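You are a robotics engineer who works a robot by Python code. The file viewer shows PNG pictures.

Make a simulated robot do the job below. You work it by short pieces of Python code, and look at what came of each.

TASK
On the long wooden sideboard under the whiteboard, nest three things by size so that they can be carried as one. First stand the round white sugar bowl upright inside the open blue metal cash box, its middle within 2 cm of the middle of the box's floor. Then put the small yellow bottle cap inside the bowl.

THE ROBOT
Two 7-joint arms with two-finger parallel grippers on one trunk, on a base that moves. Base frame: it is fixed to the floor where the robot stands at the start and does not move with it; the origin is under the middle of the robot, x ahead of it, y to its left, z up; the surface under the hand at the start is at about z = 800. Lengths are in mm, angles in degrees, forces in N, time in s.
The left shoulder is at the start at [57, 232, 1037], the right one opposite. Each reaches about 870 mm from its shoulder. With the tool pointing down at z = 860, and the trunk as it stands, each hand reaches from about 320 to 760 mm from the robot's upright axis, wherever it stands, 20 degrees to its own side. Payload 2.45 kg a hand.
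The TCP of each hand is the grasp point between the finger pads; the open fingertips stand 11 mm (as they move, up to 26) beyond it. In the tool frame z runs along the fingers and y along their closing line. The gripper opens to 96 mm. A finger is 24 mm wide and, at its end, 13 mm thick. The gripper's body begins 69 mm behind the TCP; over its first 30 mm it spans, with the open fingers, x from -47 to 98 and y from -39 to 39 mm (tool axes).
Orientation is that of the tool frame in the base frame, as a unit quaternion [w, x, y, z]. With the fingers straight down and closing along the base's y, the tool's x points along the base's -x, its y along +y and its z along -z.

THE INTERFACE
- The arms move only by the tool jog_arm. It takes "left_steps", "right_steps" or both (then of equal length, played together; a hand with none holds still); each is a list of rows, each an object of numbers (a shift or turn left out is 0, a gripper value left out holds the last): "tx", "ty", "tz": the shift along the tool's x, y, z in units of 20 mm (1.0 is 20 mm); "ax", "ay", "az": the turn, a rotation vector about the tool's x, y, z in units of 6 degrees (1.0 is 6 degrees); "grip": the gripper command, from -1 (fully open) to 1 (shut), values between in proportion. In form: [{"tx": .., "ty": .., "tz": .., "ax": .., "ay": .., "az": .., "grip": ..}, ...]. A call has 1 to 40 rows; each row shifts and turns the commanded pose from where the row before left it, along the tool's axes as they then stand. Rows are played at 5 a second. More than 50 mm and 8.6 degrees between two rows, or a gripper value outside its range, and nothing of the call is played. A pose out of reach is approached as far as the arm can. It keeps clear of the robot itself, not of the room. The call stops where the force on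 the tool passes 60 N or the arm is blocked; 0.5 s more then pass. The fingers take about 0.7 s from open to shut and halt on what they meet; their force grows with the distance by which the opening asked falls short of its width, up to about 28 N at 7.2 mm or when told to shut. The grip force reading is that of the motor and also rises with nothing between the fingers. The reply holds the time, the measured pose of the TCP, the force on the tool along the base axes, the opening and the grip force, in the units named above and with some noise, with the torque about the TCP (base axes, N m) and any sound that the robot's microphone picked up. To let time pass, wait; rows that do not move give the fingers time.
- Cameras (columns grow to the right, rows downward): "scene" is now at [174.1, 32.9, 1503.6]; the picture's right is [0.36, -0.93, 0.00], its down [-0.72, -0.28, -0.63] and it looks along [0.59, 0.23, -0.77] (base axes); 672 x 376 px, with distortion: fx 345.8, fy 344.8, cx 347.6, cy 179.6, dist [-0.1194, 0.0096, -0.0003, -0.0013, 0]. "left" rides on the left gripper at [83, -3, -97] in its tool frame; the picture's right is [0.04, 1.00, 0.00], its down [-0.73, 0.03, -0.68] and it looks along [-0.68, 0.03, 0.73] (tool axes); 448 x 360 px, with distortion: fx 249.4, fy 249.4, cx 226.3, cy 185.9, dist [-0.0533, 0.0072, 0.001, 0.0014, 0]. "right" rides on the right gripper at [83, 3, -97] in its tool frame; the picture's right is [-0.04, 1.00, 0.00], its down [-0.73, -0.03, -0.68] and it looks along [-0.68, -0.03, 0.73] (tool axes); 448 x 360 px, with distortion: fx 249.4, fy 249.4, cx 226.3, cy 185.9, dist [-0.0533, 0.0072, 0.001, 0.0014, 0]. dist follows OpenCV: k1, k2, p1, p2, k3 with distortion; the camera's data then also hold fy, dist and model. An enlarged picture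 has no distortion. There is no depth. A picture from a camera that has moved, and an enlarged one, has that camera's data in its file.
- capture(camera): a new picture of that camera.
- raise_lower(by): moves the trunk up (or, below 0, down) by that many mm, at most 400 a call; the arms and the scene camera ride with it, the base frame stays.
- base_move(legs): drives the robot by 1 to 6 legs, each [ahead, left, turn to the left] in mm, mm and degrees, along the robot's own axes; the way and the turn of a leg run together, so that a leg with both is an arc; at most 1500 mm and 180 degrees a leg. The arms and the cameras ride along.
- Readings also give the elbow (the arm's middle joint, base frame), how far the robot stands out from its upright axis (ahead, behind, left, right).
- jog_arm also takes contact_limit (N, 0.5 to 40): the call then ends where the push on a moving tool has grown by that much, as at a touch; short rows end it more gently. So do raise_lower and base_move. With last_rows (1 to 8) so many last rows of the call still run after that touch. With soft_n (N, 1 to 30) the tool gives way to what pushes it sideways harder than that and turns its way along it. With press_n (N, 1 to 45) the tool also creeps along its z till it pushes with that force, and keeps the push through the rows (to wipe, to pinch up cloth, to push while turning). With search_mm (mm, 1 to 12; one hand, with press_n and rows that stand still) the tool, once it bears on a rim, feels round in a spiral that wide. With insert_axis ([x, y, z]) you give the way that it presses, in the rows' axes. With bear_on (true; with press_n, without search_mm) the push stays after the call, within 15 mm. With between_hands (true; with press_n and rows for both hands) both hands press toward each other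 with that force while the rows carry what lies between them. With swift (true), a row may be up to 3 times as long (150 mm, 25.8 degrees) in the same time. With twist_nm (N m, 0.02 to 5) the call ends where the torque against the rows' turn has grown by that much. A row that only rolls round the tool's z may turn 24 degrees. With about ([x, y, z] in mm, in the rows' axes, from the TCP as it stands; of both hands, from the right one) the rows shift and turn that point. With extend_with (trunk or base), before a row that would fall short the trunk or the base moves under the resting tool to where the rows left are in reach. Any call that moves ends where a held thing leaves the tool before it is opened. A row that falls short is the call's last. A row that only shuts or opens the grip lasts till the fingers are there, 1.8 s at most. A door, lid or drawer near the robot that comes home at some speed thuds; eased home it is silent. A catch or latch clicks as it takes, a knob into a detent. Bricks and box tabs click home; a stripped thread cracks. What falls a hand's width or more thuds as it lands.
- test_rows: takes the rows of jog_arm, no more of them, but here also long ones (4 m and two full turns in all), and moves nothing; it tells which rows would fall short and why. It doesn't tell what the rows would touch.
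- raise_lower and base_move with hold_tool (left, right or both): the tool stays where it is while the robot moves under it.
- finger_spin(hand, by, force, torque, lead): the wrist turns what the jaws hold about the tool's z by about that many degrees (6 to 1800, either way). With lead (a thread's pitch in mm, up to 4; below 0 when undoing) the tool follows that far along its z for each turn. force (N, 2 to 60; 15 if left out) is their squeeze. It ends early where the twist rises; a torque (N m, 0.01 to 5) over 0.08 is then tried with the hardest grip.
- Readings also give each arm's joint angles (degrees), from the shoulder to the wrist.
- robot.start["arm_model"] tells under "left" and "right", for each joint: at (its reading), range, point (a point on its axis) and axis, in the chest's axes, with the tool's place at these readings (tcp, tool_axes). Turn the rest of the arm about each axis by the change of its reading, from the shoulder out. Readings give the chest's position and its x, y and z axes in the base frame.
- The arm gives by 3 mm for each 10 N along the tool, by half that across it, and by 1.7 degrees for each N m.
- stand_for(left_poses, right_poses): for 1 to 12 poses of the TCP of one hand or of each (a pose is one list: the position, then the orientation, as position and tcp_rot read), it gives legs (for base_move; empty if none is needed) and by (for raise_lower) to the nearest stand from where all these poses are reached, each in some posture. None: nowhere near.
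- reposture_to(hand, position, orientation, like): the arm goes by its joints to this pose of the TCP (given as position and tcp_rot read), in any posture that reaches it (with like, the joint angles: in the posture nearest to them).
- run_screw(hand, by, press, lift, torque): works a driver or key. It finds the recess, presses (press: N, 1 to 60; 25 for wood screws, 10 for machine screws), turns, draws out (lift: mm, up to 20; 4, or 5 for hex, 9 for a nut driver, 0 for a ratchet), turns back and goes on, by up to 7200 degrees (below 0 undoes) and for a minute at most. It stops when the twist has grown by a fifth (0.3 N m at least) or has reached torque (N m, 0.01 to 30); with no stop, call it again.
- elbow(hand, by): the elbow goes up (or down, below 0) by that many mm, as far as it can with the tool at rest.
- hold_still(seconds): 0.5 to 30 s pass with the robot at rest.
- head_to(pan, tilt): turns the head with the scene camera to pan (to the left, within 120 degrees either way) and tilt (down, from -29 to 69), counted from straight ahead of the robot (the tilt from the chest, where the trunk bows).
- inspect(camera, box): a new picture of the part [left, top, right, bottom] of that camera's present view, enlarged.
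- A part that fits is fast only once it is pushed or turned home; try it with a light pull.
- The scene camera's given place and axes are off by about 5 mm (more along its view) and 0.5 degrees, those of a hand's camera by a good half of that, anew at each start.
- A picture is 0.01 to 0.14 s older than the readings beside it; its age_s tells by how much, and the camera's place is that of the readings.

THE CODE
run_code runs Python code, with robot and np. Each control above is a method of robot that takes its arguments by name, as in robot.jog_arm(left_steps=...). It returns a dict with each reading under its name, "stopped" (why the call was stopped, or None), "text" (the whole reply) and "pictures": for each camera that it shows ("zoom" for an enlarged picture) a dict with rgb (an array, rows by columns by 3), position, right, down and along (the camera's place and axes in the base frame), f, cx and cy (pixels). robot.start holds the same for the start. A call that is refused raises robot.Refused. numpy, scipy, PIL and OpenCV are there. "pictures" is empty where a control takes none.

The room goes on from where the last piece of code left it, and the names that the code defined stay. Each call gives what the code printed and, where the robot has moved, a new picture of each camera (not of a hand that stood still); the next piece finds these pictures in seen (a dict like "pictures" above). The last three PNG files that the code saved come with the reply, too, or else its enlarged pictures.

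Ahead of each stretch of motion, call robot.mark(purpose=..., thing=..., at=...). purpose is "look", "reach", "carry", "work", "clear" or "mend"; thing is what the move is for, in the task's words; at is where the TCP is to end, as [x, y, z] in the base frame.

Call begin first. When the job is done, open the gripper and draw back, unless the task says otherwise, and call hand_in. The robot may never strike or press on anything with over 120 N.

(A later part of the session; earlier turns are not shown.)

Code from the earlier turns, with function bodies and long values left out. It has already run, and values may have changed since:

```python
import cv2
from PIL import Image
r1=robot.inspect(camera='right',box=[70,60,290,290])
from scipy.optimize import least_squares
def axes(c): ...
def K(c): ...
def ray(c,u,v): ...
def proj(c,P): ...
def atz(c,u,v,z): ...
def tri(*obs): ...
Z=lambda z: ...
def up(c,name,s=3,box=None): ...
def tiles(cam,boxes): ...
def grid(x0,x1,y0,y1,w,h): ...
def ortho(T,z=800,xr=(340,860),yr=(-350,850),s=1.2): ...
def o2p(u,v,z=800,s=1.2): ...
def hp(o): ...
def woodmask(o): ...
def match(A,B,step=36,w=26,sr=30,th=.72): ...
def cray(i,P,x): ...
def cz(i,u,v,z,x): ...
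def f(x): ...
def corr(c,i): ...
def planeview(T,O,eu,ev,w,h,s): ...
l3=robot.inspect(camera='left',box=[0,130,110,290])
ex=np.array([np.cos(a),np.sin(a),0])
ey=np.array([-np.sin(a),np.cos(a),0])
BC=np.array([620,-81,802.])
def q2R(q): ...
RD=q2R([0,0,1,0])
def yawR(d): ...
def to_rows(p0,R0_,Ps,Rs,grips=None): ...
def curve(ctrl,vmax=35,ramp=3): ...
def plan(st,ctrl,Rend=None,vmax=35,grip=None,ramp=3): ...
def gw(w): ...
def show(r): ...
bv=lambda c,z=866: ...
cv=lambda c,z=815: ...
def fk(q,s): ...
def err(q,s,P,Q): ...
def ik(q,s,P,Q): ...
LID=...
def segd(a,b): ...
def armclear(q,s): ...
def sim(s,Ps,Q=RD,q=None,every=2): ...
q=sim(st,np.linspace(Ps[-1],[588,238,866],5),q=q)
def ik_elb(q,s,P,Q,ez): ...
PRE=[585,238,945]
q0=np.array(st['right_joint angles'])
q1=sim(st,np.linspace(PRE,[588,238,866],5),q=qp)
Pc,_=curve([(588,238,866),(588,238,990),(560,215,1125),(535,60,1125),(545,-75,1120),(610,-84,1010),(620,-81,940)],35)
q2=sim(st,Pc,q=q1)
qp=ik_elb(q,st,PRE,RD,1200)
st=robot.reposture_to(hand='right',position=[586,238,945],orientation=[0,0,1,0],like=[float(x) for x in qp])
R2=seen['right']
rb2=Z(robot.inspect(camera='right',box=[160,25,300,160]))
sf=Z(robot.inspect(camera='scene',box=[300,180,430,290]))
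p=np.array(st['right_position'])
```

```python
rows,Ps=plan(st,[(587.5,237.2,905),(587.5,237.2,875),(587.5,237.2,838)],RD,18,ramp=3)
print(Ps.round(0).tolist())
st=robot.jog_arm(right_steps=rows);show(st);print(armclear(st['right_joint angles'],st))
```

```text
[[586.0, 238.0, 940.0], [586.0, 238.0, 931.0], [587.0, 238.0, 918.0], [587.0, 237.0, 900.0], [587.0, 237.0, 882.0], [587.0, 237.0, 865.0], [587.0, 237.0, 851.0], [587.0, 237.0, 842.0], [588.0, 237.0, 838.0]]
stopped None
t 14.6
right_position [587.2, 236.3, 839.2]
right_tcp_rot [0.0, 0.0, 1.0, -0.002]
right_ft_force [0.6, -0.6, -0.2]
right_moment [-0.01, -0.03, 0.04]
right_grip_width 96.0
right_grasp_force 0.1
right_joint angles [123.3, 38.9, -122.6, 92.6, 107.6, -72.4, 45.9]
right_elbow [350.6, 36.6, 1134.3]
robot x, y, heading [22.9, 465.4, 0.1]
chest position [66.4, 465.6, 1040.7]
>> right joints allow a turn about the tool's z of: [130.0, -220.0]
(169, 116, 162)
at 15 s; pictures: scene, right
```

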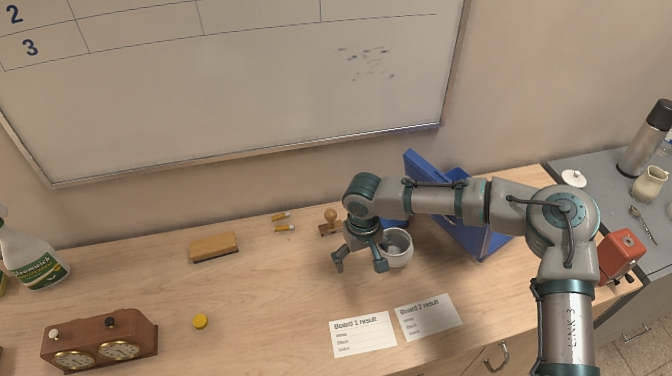

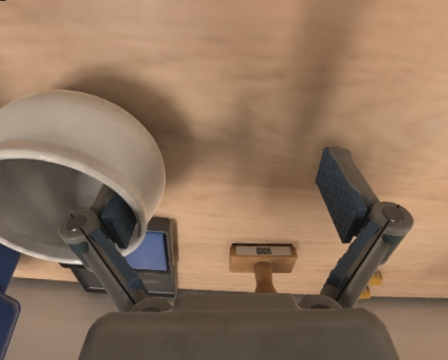

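```python
print(st['text'])
R3=robot.capture(camera='right')['pictures']['right']
rb3=Z(robot.inspect(camera='right',box=[0,75,230,285]))
sf3=Z(robot.inspect(camera='scene',box=[320,200,440,290]))
a1=planeview([R3],[660,250,866],[0,-1,0],[-1,0,0],150,140,4);a2=planeview([sf3],[660,250,866],[0,-1,0],[-1,0,0],150,140,4)
Image.fromarray(np.hstack([a1,a2])).save('a.png');up(rb3,'b.png',2);up(sf3,'c.png',2)
```

```text
t: 14.6
left_position: [399.4, 925.6, 1129.5]
left_tcp_rot: [-0.001, -0.002, 1.0, -0.001]
left_ft_force: [-0.1, -0.1, 0.0]
left_moment: [-0.02, 0.02, 0.02]
left_grip_width: 96.0
left_grasp_force: 0.1
left_joint angles: [10.9, 119.9, 24.4, 95.1, 124.0, -108.7, 17.4]
left_elbow: [107.8, 987.4, 1222.8]
right_position: [587.2, 236.3, 839.2]
right_tcp_rot: [0.0, 0.0, 1.0, -0.002]
right_ft_force: [0.6, -0.6, -0.2]
right_moment: [-0.01, -0.03, 0.04]
right_grip_width: 96.0
right_grasp_force: 0.1
right_joint angles: [123.3, 38.9, -122.6, 92.6, 107.6, -72.4, 45.9]
right_elbow: [350.6, 36.6, 1134.3]
right joints allow a turn about the tool's z of: [130.0, -220.0]
trunk travel left (down, up): [-207.0, 360.0]
robot x, y, heading: [22.9, 465.4, 0.1]
stands out: [614.0, 310.0, 600.0, 508.0]
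chest position: [66.4, 465.6, 1040.7]
chest axes: [[0.9835, 0.0025, -0.181], [-0.0027, 1.0, -0.001], [0.181, 0.0015, 0.9835]]
head pan, tilt: [-22.1, 43.9]
at 15 s; pictures: a.png, b.png, c.png
```

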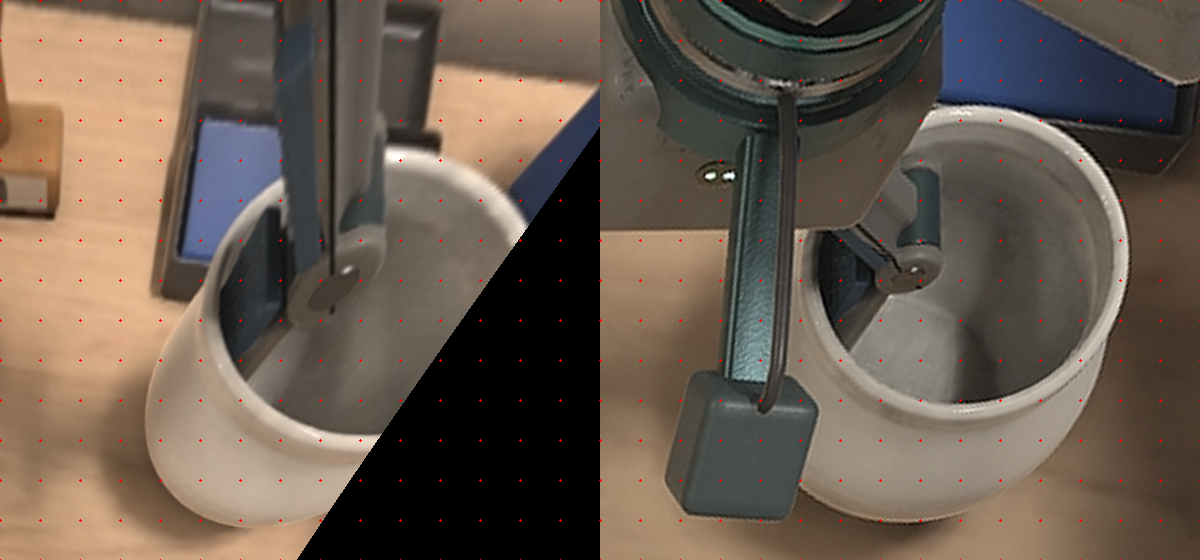

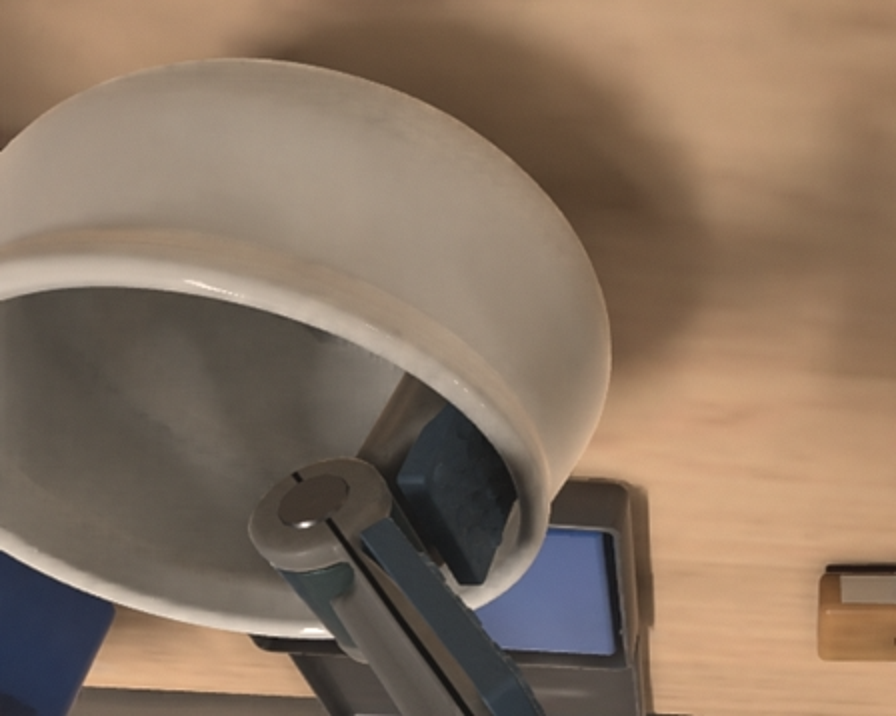

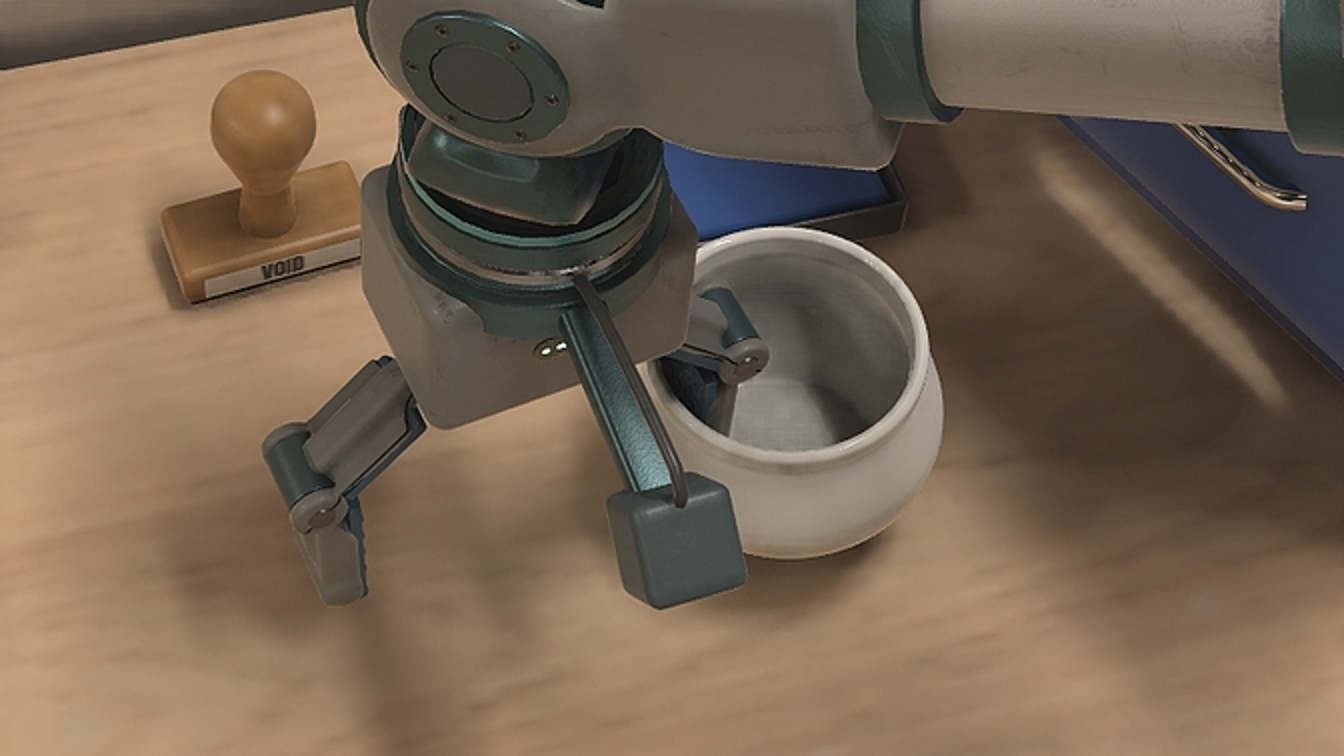

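```python
robot.mark(purpose='mend',thing='white sugar bowl, found shifted',at=[587,158,838])
rows,Ps=plan(st,[(587,226,855),(587,218,905),(587,185,912),(587,158,902)],RD,20,ramp=2)
print(Ps.round(0).tolist())
q=sim(st,Ps,every=3);q=sim(st,np.linspace(Ps[-1],[587,158,838],3),q=q)
```

```text
[[587.0, 233.0, 845.0], [587.0, 228.0, 857.0], [587.0, 221.0, 876.0], [587.0, 212.0, 894.0], [587.0, 197.0, 906.0], [587.0, 177.0, 907.0], [587.0, 164.0, 904.0], [587.0, 158.0, 902.0]]
[587. 233. 845.] [ 123.   39. -122.   91.  108.  -73.   45.] [ 351.   37. 1135.] (169, 117, 159)
[587. 212. 894.] [ 128.   41. -121.   90.  111.  -79.   42.] [ 335.   25. 1152.] (193, 136, 139)
[587. 164. 904.] [ 129.   46. -122.   89.  110.  -81.   36.] [ 316.    3. 1150.] (206, 127, 92)
[587. 158. 902.] [ 129.   46. -122.   89.  110.  -81.   35.] [ 314.   -0. 1148.] (207, 124, 86)
[587. 158. 902.] [ 129.   46. -122.   89.  110.  -81.   35.] [ 314.   -0. 1148.] (207, 124, 86)
[587. 158. 838.] [ 124.   47. -124.   90.  106.  -74.   36.] [ 3.230e+02 -1.000e+00  1.123e+03] (185, 80, 86)
at 15 s; pictures: none, as the robot has not moved
```

```python
rows,Ps=plan(st,[(587,226,855),(587,218,912),(587,190,918),(587,159,908)],RD,20,ramp=2)
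st=robot.jog_arm(right_steps=rows);show(st);print(armclear(st['right_joint angles'],st))
R4=robot.capture(camera='right')['pictures']['right']
rb4=Z(robot.inspect(camera='right',box=[145,30,315,200]))
Image.fromarray(planeview([rb4],[650,220,866],[0,-1,0],[-1,0,0],120,130,7)).save('a.png')
def overlay(c,P,s=2):
    im=cv2.resize(c['rgb'],None,fx=s,fy=s,interpolation=cv2.INTER_CUBIC)
    for u,v in proj(c,P):
        if abs(u)<2000 and abs(v)<2000: cv2.circle(im,(int((u+.5)*s),int((v+.5)*s)),2,(255,0,0),-1)
    return im
Image.fromarray(overlay(Z(l3),LID)).save('b.png')
```

```text
stopped None
t 16.8
right_position [588.9, 159.2, 905.8]
right_tcp_rot [0.0, -0.002, 1.0, 0.0]
right_ft_force [0.3, 0.6, 0.5]
right_moment [0.0, -0.02, 0.0]
right_grip_width 96.0
right_grasp_force 0.2
right_joint angles [130.3, 47.2, -121.4, 89.6, 110.0, -82.0, 35.5]
right_elbow [307.3, -4.6, 1147.0]
robot x, y, heading [22.9, 465.4, 0.1]
chest position [66.3, 463.2, 1039.2]
>> right joints allow a turn about the tool's z of: [140.0, -210.0]
(211, 127, 84)
at 17 s; pictures: scene, right, a.png, b.png
```

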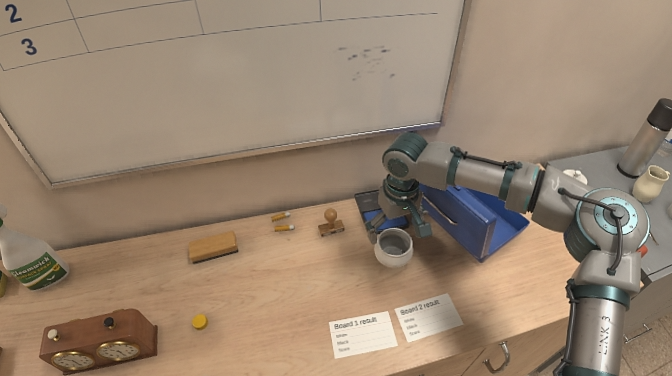

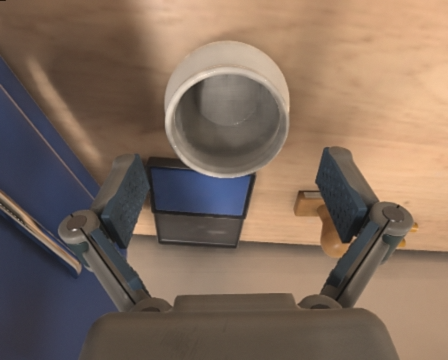

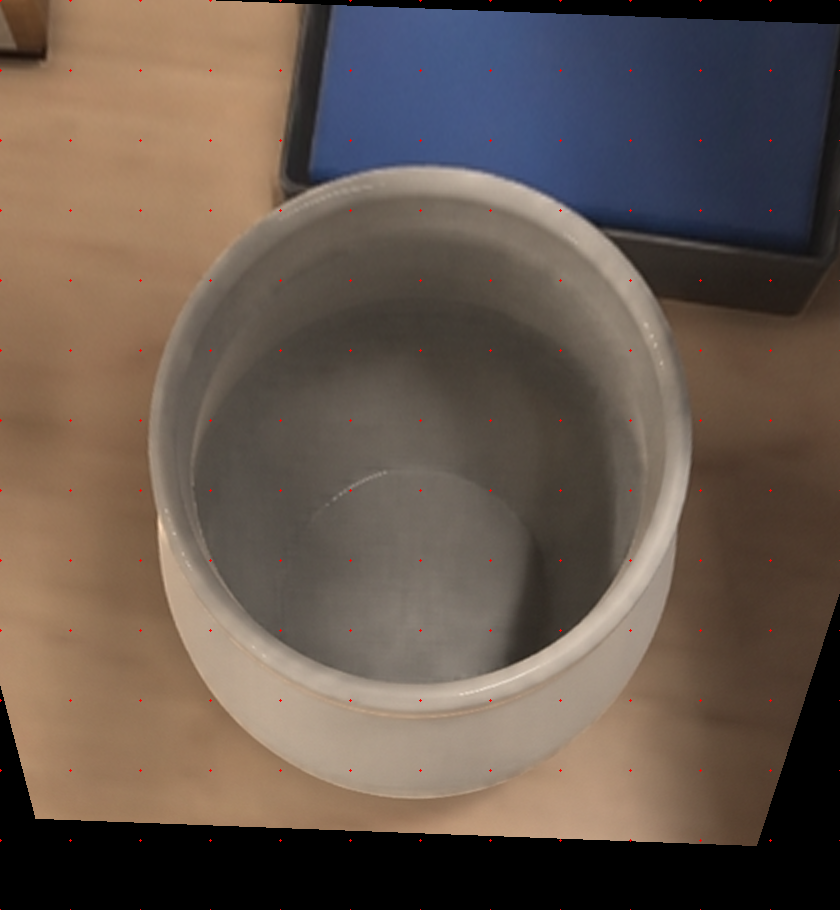

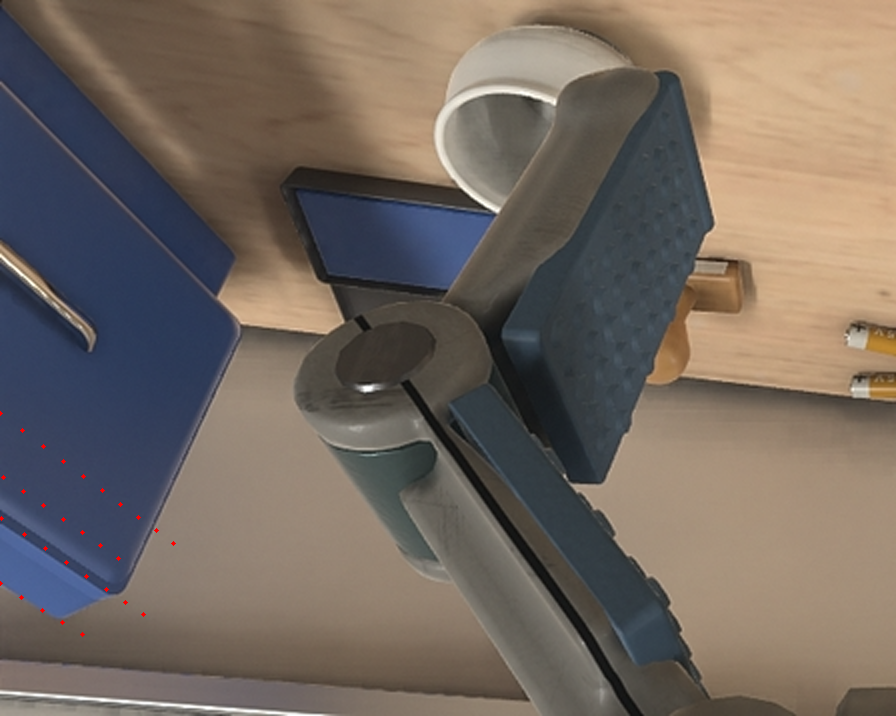

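```python
robot.mark(purpose='reach',thing='white sugar bowl',at=[587,158.5,838])
st=robot.elbow(hand='right',by=40);show(st)
rows,Ps=plan(st,[(587.4,158.5,885),(587.4,158.5,865),(587.4,158.5,837.5)],RD,14,ramp=2)
st=robot.jog_arm(right_steps=rows);show(st);print(armclear(st['right_joint angles'],st))
```

```text
stopped None
t 17.6
right_position [589.1, 159.4, 906.3]
right_tcp_rot [0.0, -0.001, 1.0, 0.003]
right_ft_force [0.4, 0.3, 0.5]
right_moment [-0.01, 0.01, 0.0]
right_grip_width 96.0
right_grasp_force 0.0
right_joint angles [138.9, 42.3, -136.2, 89.5, 119.0, -73.9, 31.7]
right_elbow [308.8, 17.2, 1185.0]
robot x, y, heading [22.9, 465.4, 0.1]
chest position [67.5, 465.7, 1039.9]
stopped None
t 19.5
right_position [586.8, 158.0, 837.3]
right_tcp_rot [-0.002, -0.002, 1.0, -0.002]
right_ft_force [0.3, -0.9, -0.4]
right_moment [0.01, -0.01, 0.01]
right_grip_width 96.0
right_grasp_force 0.1
right_joint angles [124.1, 47.7, -123.4, 91.2, 105.9, -75.0, 36.8]
right_elbow [318.6, -4.5, 1123.5]
robot x, y, heading [22.9, 465.4, 0.1]
chest position [67.3, 464.1, 1039.7]
>> right joints allow a turn about the tool's z of: [140.0, -210.0]
(187, 79, 83)
at 19 s; pictures: scene, right
```

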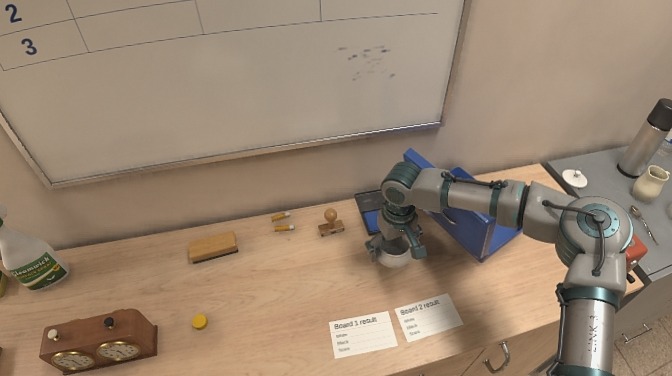

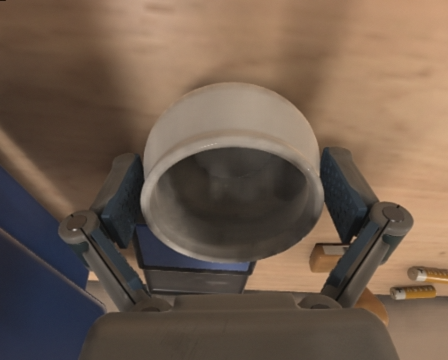

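```python
Rg0=seen['right']
st=robot.jog_arm(right_steps=[{'grip':gw(78)},{}]);show(st)
def ik3(q,s,P,Q,j3=-122):
    return least_squares(lambda x:np.r_[err(x,s,np.array(P,float),Q),x[2]-j3],q).x
q=st['right_joint angles']
print(fk(q,st)[0].round(0),fk(q,st)[2].round(0))
for j3 in (-122,-110,-95):
  for P in [(620,-81,930),(620,-81,880),(620,-81,838)]:
    qq=ik3(q,st,P,RD,j3);print(j3,P,qq.round(0),fk(qq,st)[2][3].round(0),armclear(qq,st))
sf=Z(robot.inspect(camera='scene',box=[360,130,620,290]));up(sf,'a.png',2)
```

```text
stopped None
t 20.2
right_position [586.6, 157.9, 837.0]
right_tcp_rot [-0.002, -0.002, 1.0, -0.002]
right_ft_force [0.5, -0.5, 0.4]
right_moment [-0.04, 0.0, -0.01]
right_grip_width 88.3
right_grasp_force 27.5
right_joint angles [124.1, 47.7, -123.4, 91.2, 105.9, -75.1, 36.9]
right_elbow [318.6, -4.5, 1123.5]
robot x, y, heading [22.9, 465.4, 0.1]
chest position [67.2, 464.1, 1039.7]
>> right joints allow a turn about the tool's z of: [140.0, -210.0]
[583. 154. 841.] [[  83.  300. 1037.]
 [  83.  229. 1037.]
 [ 147.  153. 1065.]
 [ 319.   -7. 1122.]
 [ 417.   29. 1103.]
 [ 583.  154. 1048.]
 [ 583.  154.  993.]]
-122 (620, -81, 930) [ 125.   50. -122.   48.  110.  -91.   -6.] [ 308.  -18. 1121.] (198, 134, 122)
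-122 (620, -81, 880) [ 120.   52. -122.   51.  109.  -86.   -5.] [ 307.  -25. 1101.] (191, 110, 122)
-122 (620, -81, 838) [ 116.   53. -122.   52.  109.  -81.   -5.] [ 309.  -27. 1084.] (183, 92, 122)
-110 (620, -81, 930) [ 120.   52. -110.   48.  102.  -95.   -5.] [ 309.  -22. 1105.] (190, 128, 122)
-110 (620, -81, 880) [ 115.   54. -110.   51.  102.  -89.   -4.] [ 306.  -30. 1084.] (186, 106, 122)
-110 (620, -81, 838) [ 111.   54. -110.   52.  102.  -85.   -4.] [ 306.  -32. 1067.] (181, 90, 122)
-95 (620, -81, 930) [113.  53. -95.  48.  92. -99.  -5.] [ 311.  -25. 1086.] (181, 120, 122)
-95 (620, -81, 880) [108.  54. -95.  51.  93. -94.  -3.] [ 306.  -32. 1064.] (180, 100, 122)
-95 (620, -81, 838) [104.  55. -95.  52.  93. -89.  -3.] [ 305.  -34. 1047.] (178, 87, 122)
at 20 s; pictures: scene, right, a.png
```

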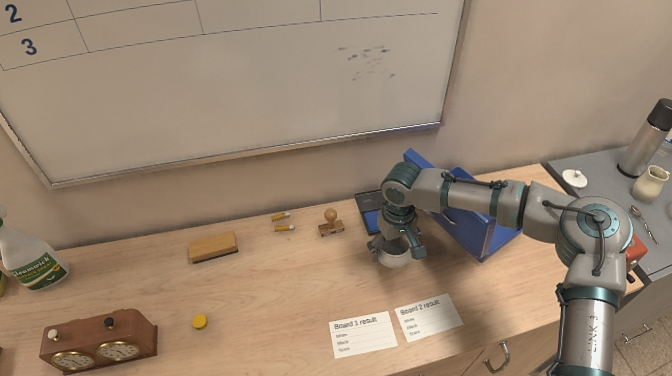

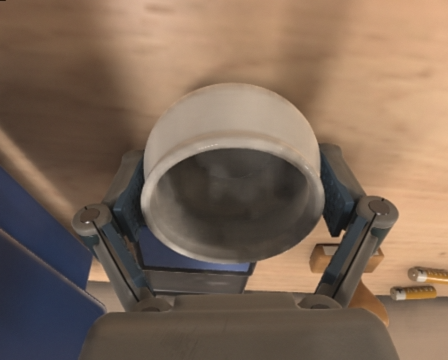

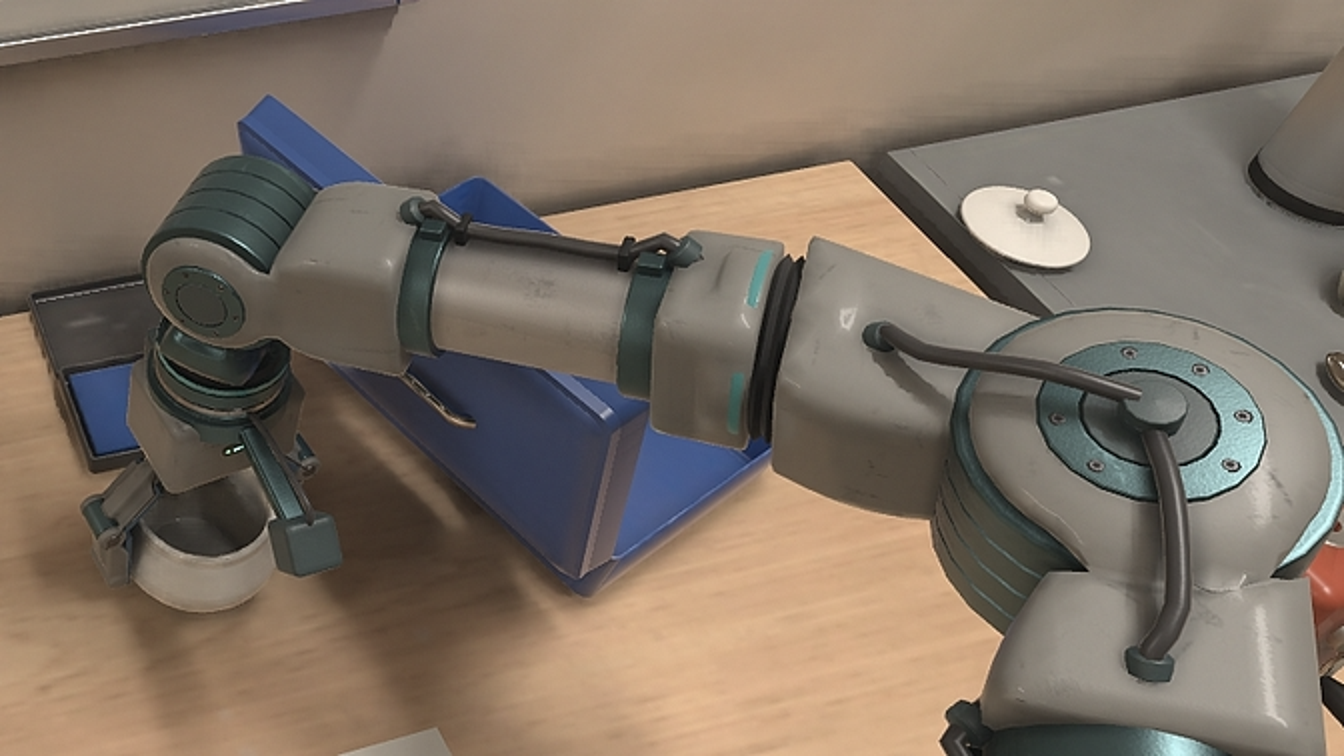

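```python
LID2=np.array([BC+ex*a+ey*(b0+(b1-b0)*t)+[0,0,h0+(h1-h0)*t-802] for a in np.linspace(-126,126,43) for t in np.linspace(0,1,28) for b0,b1,h0,h1 in((85,132,849,1016),(112,155,860,1009))])
def handclear(P,bowl=True,half=66):
    d=LID2-P
    def box(c,h): return np.linalg.norm(np.maximum(np.abs(d-c)-h,0),axis=1).min()
    v=[box([0,0,28],[14,half,45]),box([-35,0,110],[85,42,45])]
    if bowl: v.append(np.hypot(np.maximum(np.hypot(d[:,0],d[:,1])-45,0),np.maximum(np.abs(d[:,2]+3)-34,0)).min())
    else: v.append(box([0,0,-10],[16,30,20]))
    return round(min(v))
zg=st['right_position'][2]
rows,Ps=plan(st,[(587,160,900),(582,182,1020),(565,150,1105),(560,50,1108),(570,-75,1100),(615,-86,1010),(620,-81,915)],RD,34,ramp=3)
cl=[handclear(P) for P in Ps];print(len(rows),cl);print(Ps.round(0).tolist())
t=robot.test_rows(right_steps=rows)['text'];print(t)
assert t=='every row is in reach' and min(cl)>=25
robot.mark(purpose='carry',thing='white sugar bowl into the blue cash box',at=[620,-81,839])
st=robot.jog_arm(right_steps=rows);show(st);print(armclear(st['right_joint angles'],st))
```

```text
23 [36, 36, 35, 29, 28, 31, 33, 36, 50, 53, 53, 53, 53, 50, 50, 57, 55, 55, 51, 44, 38, 33, 30]
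[[587.0, 158.0, 845.0], [587.0, 159.0, 861.0], [586.0, 161.0, 885.0], [586.0, 164.0, 918.0], [584.0, 168.0, 950.0], [582.0, 170.0, 982.0], [579.0, 171.0, 1014.0], [576.0, 167.0, 1046.0], [571.0, 155.0, 1075.0], [566.0, 131.0, 1096.0], [563.0, 99.0, 1104.0], [562.0, 67.0, 1106.0], [563.0, 35.0, 1106.0], [565.0, 3.0, 1103.0], [570.0, -29.0, 1096.0], [579.0, -55.0, 1081.0], [591.0, -72.0, 1056.0], [602.0, -79.0, 1026.0], [610.0, -82.0, 995.0], [616.0, -83.0, 963.0], [618.0, -82.0, 939.0], [620.0, -81.0, 923.0], [620.0, -81.0, 915.0]]
every row is in reach
stopped None
t 26.0
right_position [617.7, -81.0, 915.7]
right_tcp_rot [0.001, 0.001, 1.0, 0.002]
right_ft_force [-0.7, -0.4, -2.6]
right_moment [0.0, -0.01, 0.02]
right_grip_width 88.3
right_grasp_force 27.9
right_joint angles [123.5, 52.9, -118.7, 51.2, 107.0, -90.6, -4.7]
right_elbow [298.1, -22.9, 1112.3]
robot x, y, heading [22.9, 465.4, 0.1]
chest position [67.3, 464.6, 1037.5]
>> right joints allow a turn about the tool's z of: [180.0, -160.0]
(202, 129, 123)
at 26 s; pictures: scene, right
```

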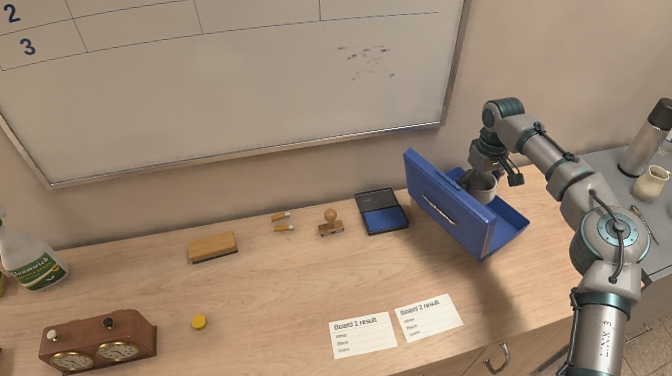

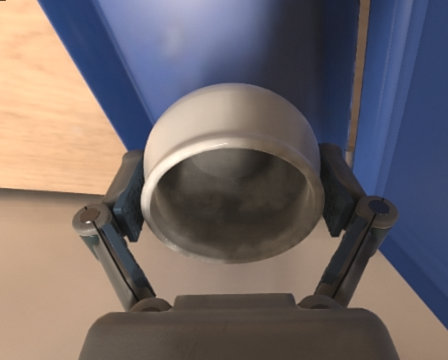

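```python
def rect(c,hx,hy,z,n=14):
    t=np.linspace(-1,1,n);c=np.array([c[0],c[1],z])
    return np.array([c+ex*hx*a+ey*hy*b for a in t for b in(-1,1)]+[c+ex*hx*a+ey*hy*b for b in t for a in(-1,1)])
BOXP=np.vstack([rect(BC,126,85,849),rect(BC,123,82,803)])
R5=seen['right'];sf=Z(robot.inspect(camera='scene',box=[390,140,570,270]))
Image.fromarray(overlay(R5,BOXP[(BOXP-R5['position'])@R5['along']>110])).save('a.png')
Image.fromarray(overlay(sf,BOXP)).save('b.png')
Image.fromarray(overlay(Z(r1),BOXP)).save('c.png')
print('smudge then',atz(Z(r1),507/3,340/3,803).round(1),'now',atz(R5,172,42,803).round(1))
```

```text
smudge then [ 581.  -121.5  803. ] now [ 579.1 -120.1  803. ]
at 26 s; pictures: a.png, b.png, c.png
```

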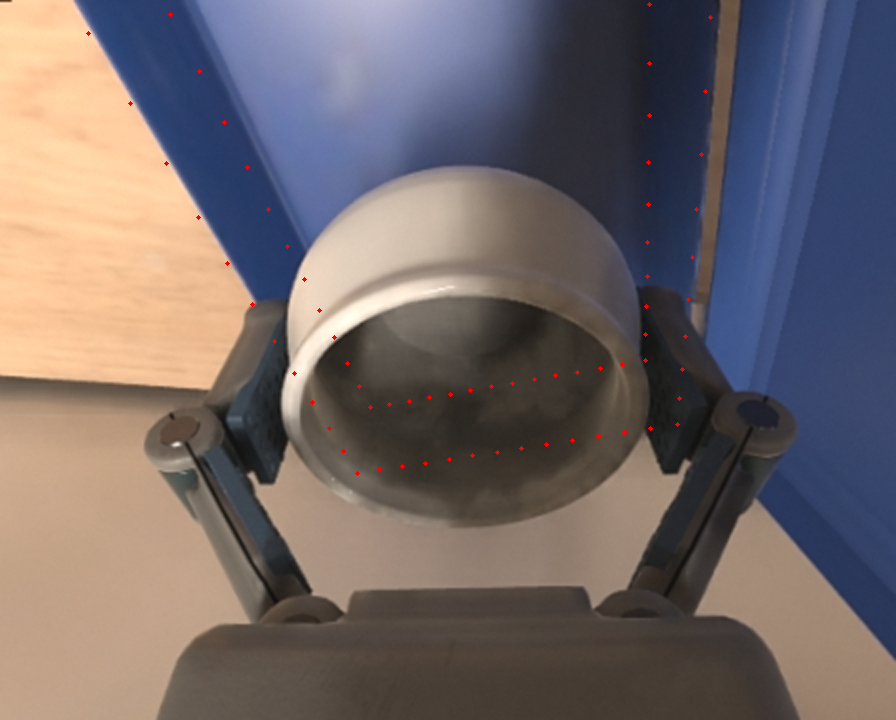

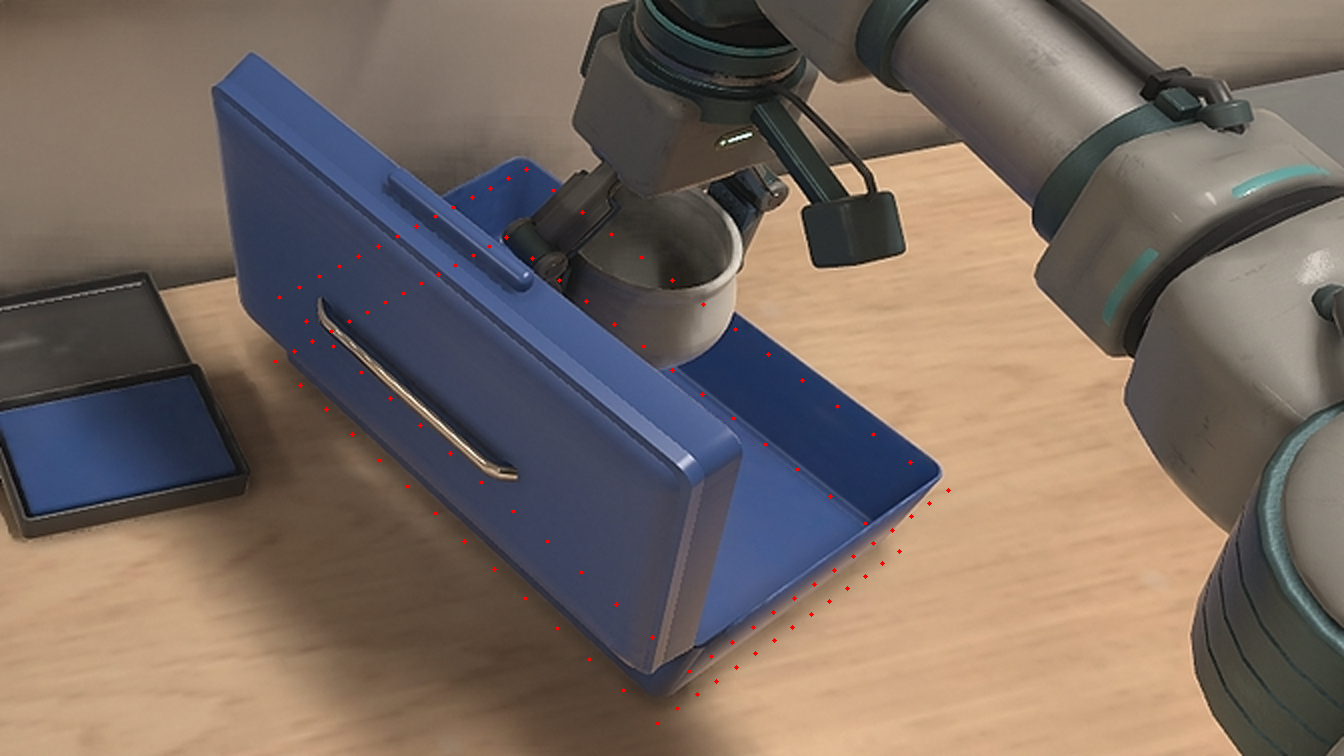

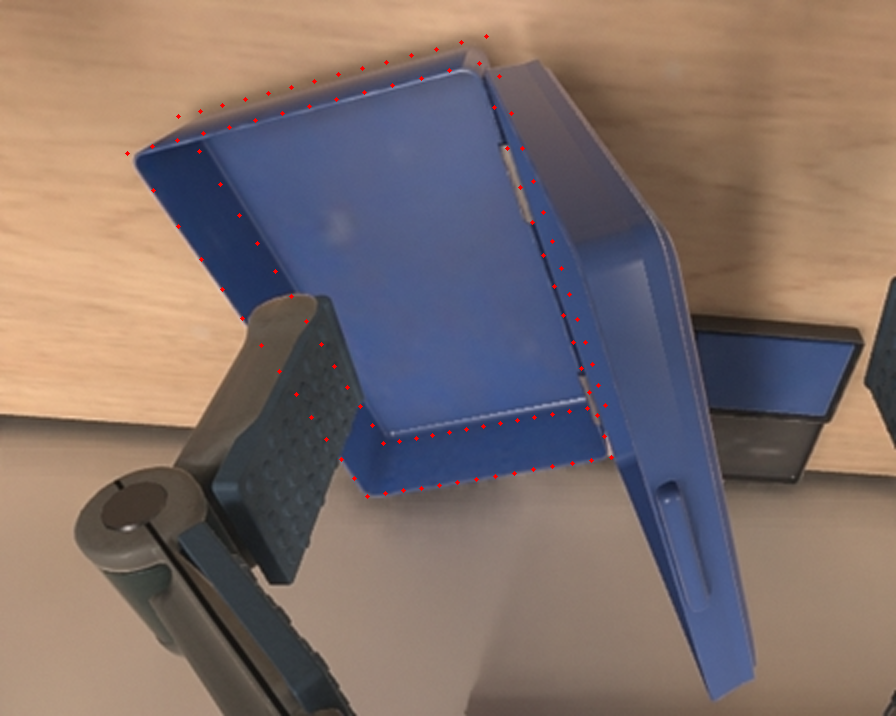

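```python
rows,Ps=plan(st,[(619.5,-80.5,885),(620,-80.5,852)],RD,16,ramp=2)
st=robot.jog_arm(right_steps=rows);show(st);print(armclear(st['right_joint angles'],st))
assert st['stopped'] is None and st['right_ft_force'][2]<1
rows,Ps=plan(st,[(620,-80.5,833)],RD,2.5,ramp=0)
st=robot.jog_arm(right_steps=rows,contact_limit=3);show(st);print(armclear(st['right_joint angles'],st))
```

```text
stopped None
t 27.6
right_position [620.5, -80.9, 852.5]
right_tcp_rot [0.001, 0.002, 1.0, 0.002]
right_ft_force [0.0, 0.3, -1.4]
right_moment [0.0, 0.02, -0.01]
right_grip_width 88.3
right_grasp_force 27.9
right_joint angles [116.9, 53.7, -119.3, 52.9, 107.6, -83.3, -4.0]
right_elbow [301.8, -29.1, 1086.8]
robot x, y, heading [25.9, 466.5, 0.2]
chest position [67.7, 461.8, 1040.6]
>> right joints allow a turn about the tool's z of: [180.0, -170.0]
(190, 102, 125)
stopped stopped in row 6 (right hand): the force on the tool changed by as much as was asked; the commanded pose now lies on the row's line, as far along as the tool got
t 29.4
right_position [619.7, -79.5, 842.0]
right_tcp_rot [-0.001, 0.002, 1.0, -0.003]
right_ft_force [-0.4, 0.9, -1.8]
right_moment [0.0, 0.0, -0.01]
right_grip_width 88.3
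right_grasp_force 27.9
right_joint angles [115.8, 53.9, -119.1, 53.6, 106.9, -82.4, -3.3]
right_elbow [305.2, -29.9, 1084.3]
robot x, y, heading [25.8, 466.6, 0.2]
chest position [67.4, 462.0, 1040.6]
>> right joints allow a turn about the tool's z of: [180.0, -170.0]
>> stopped in row 6 (right hand): the force on the tool changed by as much as was asked; the commanded pose now lies on the row's line, as far along as the tool got
(189, 97, 124)
at 29 s; pictures: scene, right
```

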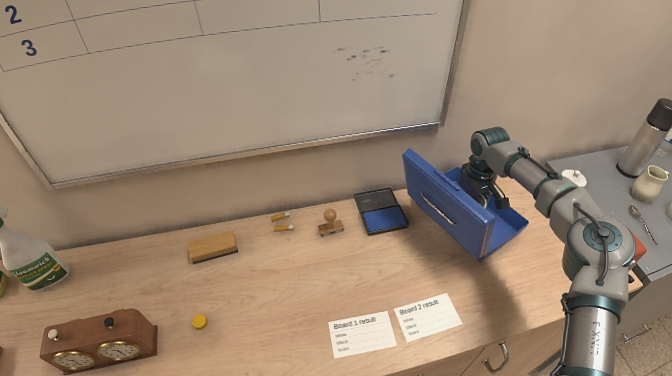

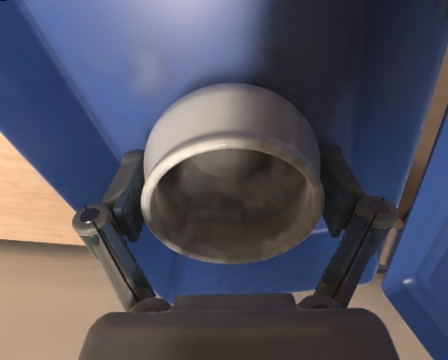

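```python
robot.mark(purpose='clear',thing='white sugar bowl',at=[612,-81,975])
p=np.array(st['right_position']);s2=dict(st);s2['right_position']=p-[0,0,1.5]
rows,Ps=plan(s2,[(p[0],p[1],880),(p[0],p[1],925),(612,-81,975)],RD,24,ramp=3)
st=robot.jog_arm(right_steps=[{'tz':1.5/20},{'grip':-1}]+rows);show(st)
R6=robot.capture(camera='right')['pictures']['right']
rb6=Z(robot.inspect(camera='right',box=[160,15,300,150]))
Image.fromarray(planeview([rb6],[680,-20,869.5],[0,-1,0],[-1,0,0],120,130,7)).save('a.png')
Image.fromarray(overlay(R6,BOXP[(BOXP-R6['position'])@R6['along']>150])).save('b.png')
```

```text
stopped None
t 32.6
right_position [611.7, -82.0, 973.4]
right_tcp_rot [0.0, -0.001, 1.0, 0.001]
right_ft_force [0.0, -0.6, -0.6]
right_moment [-0.02, -0.01, 0.02]
right_grip_width 96.0
right_grasp_force 0.2
right_joint angles [127.6, 51.4, -117.1, 48.0, 105.9, -97.2, -6.4]
right_elbow [294.0, -16.5, 1135.7]
robot x, y, heading [25.9, 466.6, 0.2]
chest position [67.2, 462.2, 1040.7]
>> right joints allow a turn about the tool's z of: [180.0, -160.0]
at 33 s; pictures: scene, right, a.png, b.png
```

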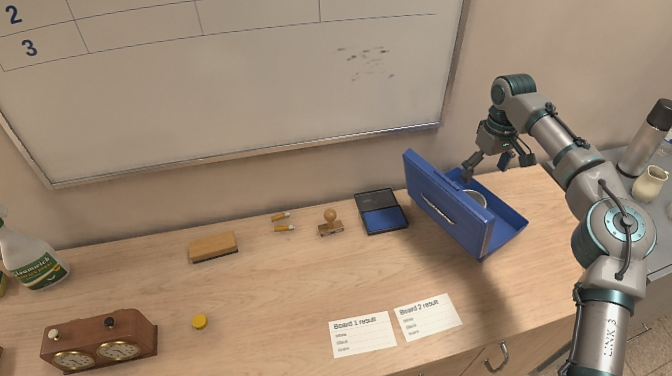

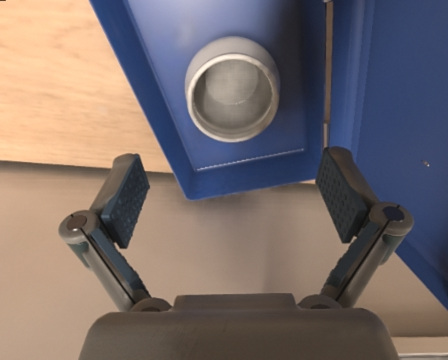

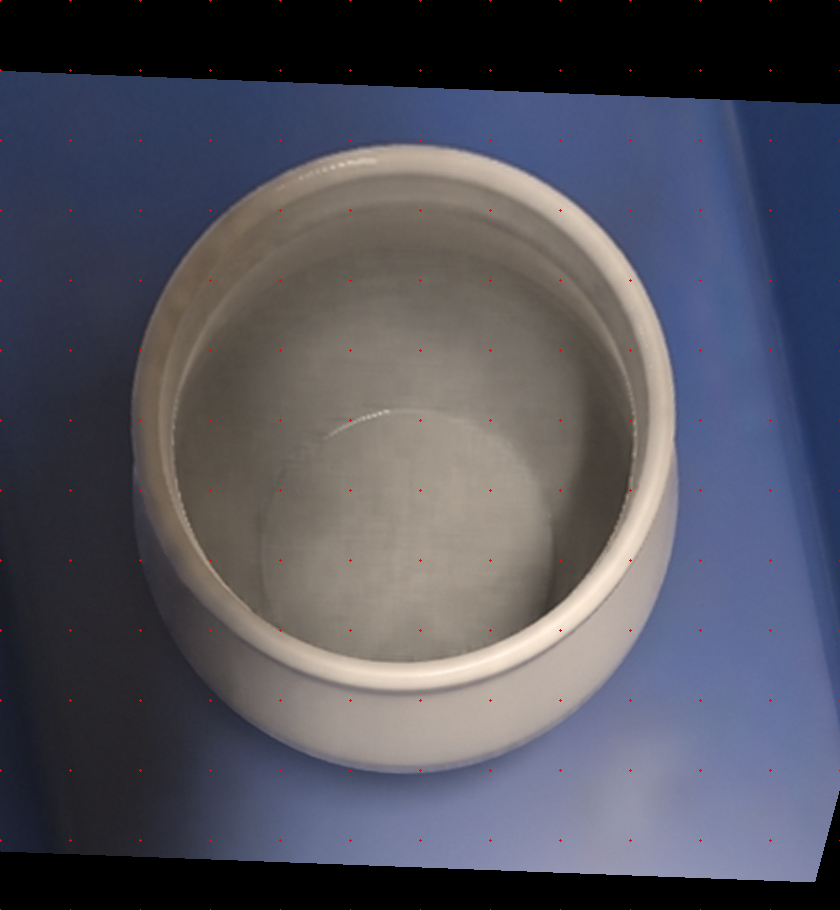

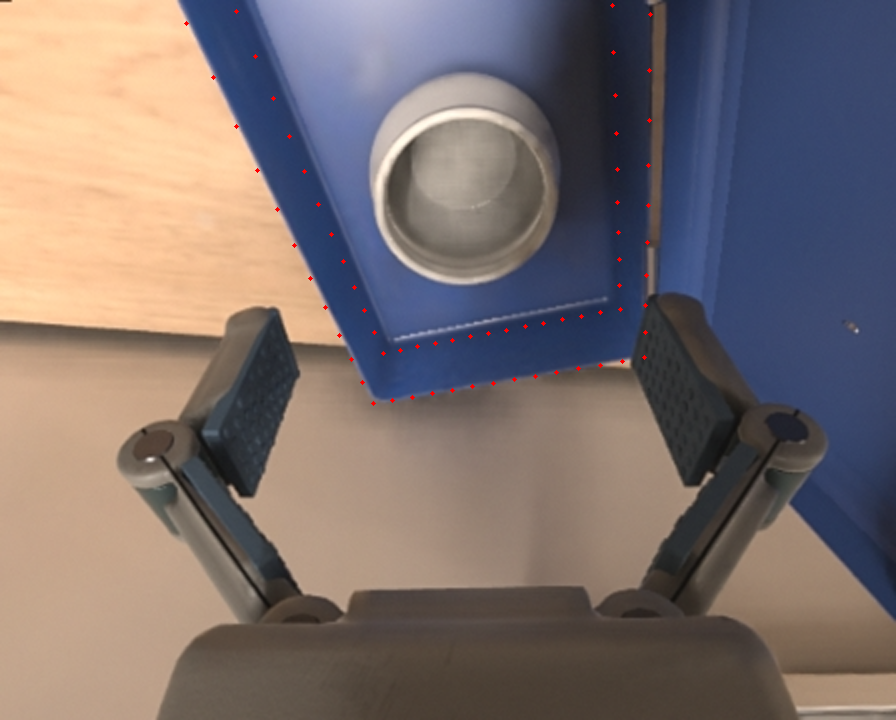

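```python
rows,Ps=plan(st,[(598,-84,1040),(570,-50,1090),(555,70,1092),(555,300,1060),(578,590,1000),(584,603,925),(585,603,868)],RD,46,grip=gw(54),ramp=3)
cl=[handclear(P,False) for P in Ps];print(len(rows),cl);print(Ps.round(0).tolist())
t=robot.test_rows(right_steps=rows)['text'];print(t)
q=st['right_joint angles'];ac=[]
for P in Ps:
    q=ik3(q,st,P,RD,-110);ac.append(min(armclear(q,st)[:2]))
print(ac)
assert t=='every row is in reach' and min(cl)>=25 and min(ac)>90
robot.mark(purpose='reach',thing='yellow bottle cap',at=[586,603,829])
st=robot.jog_arm(right_steps=rows);show(st)
R7=robot.capture(camera='right')['pictures']['right']
Image.fromarray(planeview([R7],[620,640,815],[0,-1,0],[-1,0,0],70,70,10)).save('a.png')
p=np.array(st['right_position'])
Image.fromarray(planeview([R7],p+[-12,100,70],[0,-1,0],[0,0,-1],200,110,6)).save('b.png')
```

```text
22 [48, 52, 53, 46, 44, 43, 42, 53, 65, 96, 135, 176, 218, 261, 304, 346, 387, 424, 448, 455, 459, 460]
[[609.0, -82.0, 985.0], [604.0, -81.0, 1007.0], [594.0, -74.0, 1039.0], [578.0, -49.0, 1072.0], [567.0, -7.0, 1087.0], [561.0, 38.0, 1089.0], [558.0, 84.0, 1087.0], [556.0, 130.0, 1082.0], [556.0, 175.0, 1077.0], [556.0, 220.0, 1070.0], [557.0, 266.0, 1063.0], [559.0, 311.0, 1055.0], [561.0, 356.0, 1047.0], [564.0, 401.0, 1038.0], [567.0, 445.0, 1027.0], [571.0, 489.0, 1014.0], [574.0, 532.0, 998.0], [578.0, 570.0, 974.0], [582.0, 595.0, 936.0], [584.0, 602.0, 902.0], [585.0, 603.0, 879.0], [585.0, 603.0, 868.0]]
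every row is in reach
[161, 174, 193, 215, 225, 228, 229, 231, 234, 239, 244, 250, 256, 264, 275, 289, 304, 319, 326, 322, 318, 316]
stopped None
t 38.0
right_position [584.9, 602.6, 868.9]
right_tcp_rot [0.0, -0.001, 1.0, 0.001]
right_ft_force [-0.3, 0.2, -0.5]
right_moment [-0.01, -0.02, 0.0]
right_grip_width 54.3
right_grasp_force 0.0
right_joint angles [117.0, -13.4, -113.2, 52.5, 119.8, -79.4, 59.7]
right_elbow [398.6, 337.5, 1121.0]
robot x, y, heading [25.9, 466.6, 0.2]
chest position [67.6, 466.9, 1040.8]
>> right joints allow a turn about the tool's z of: [120.0, -230.0]
at 38 s; pictures: scene, right, a.png, b.png
```

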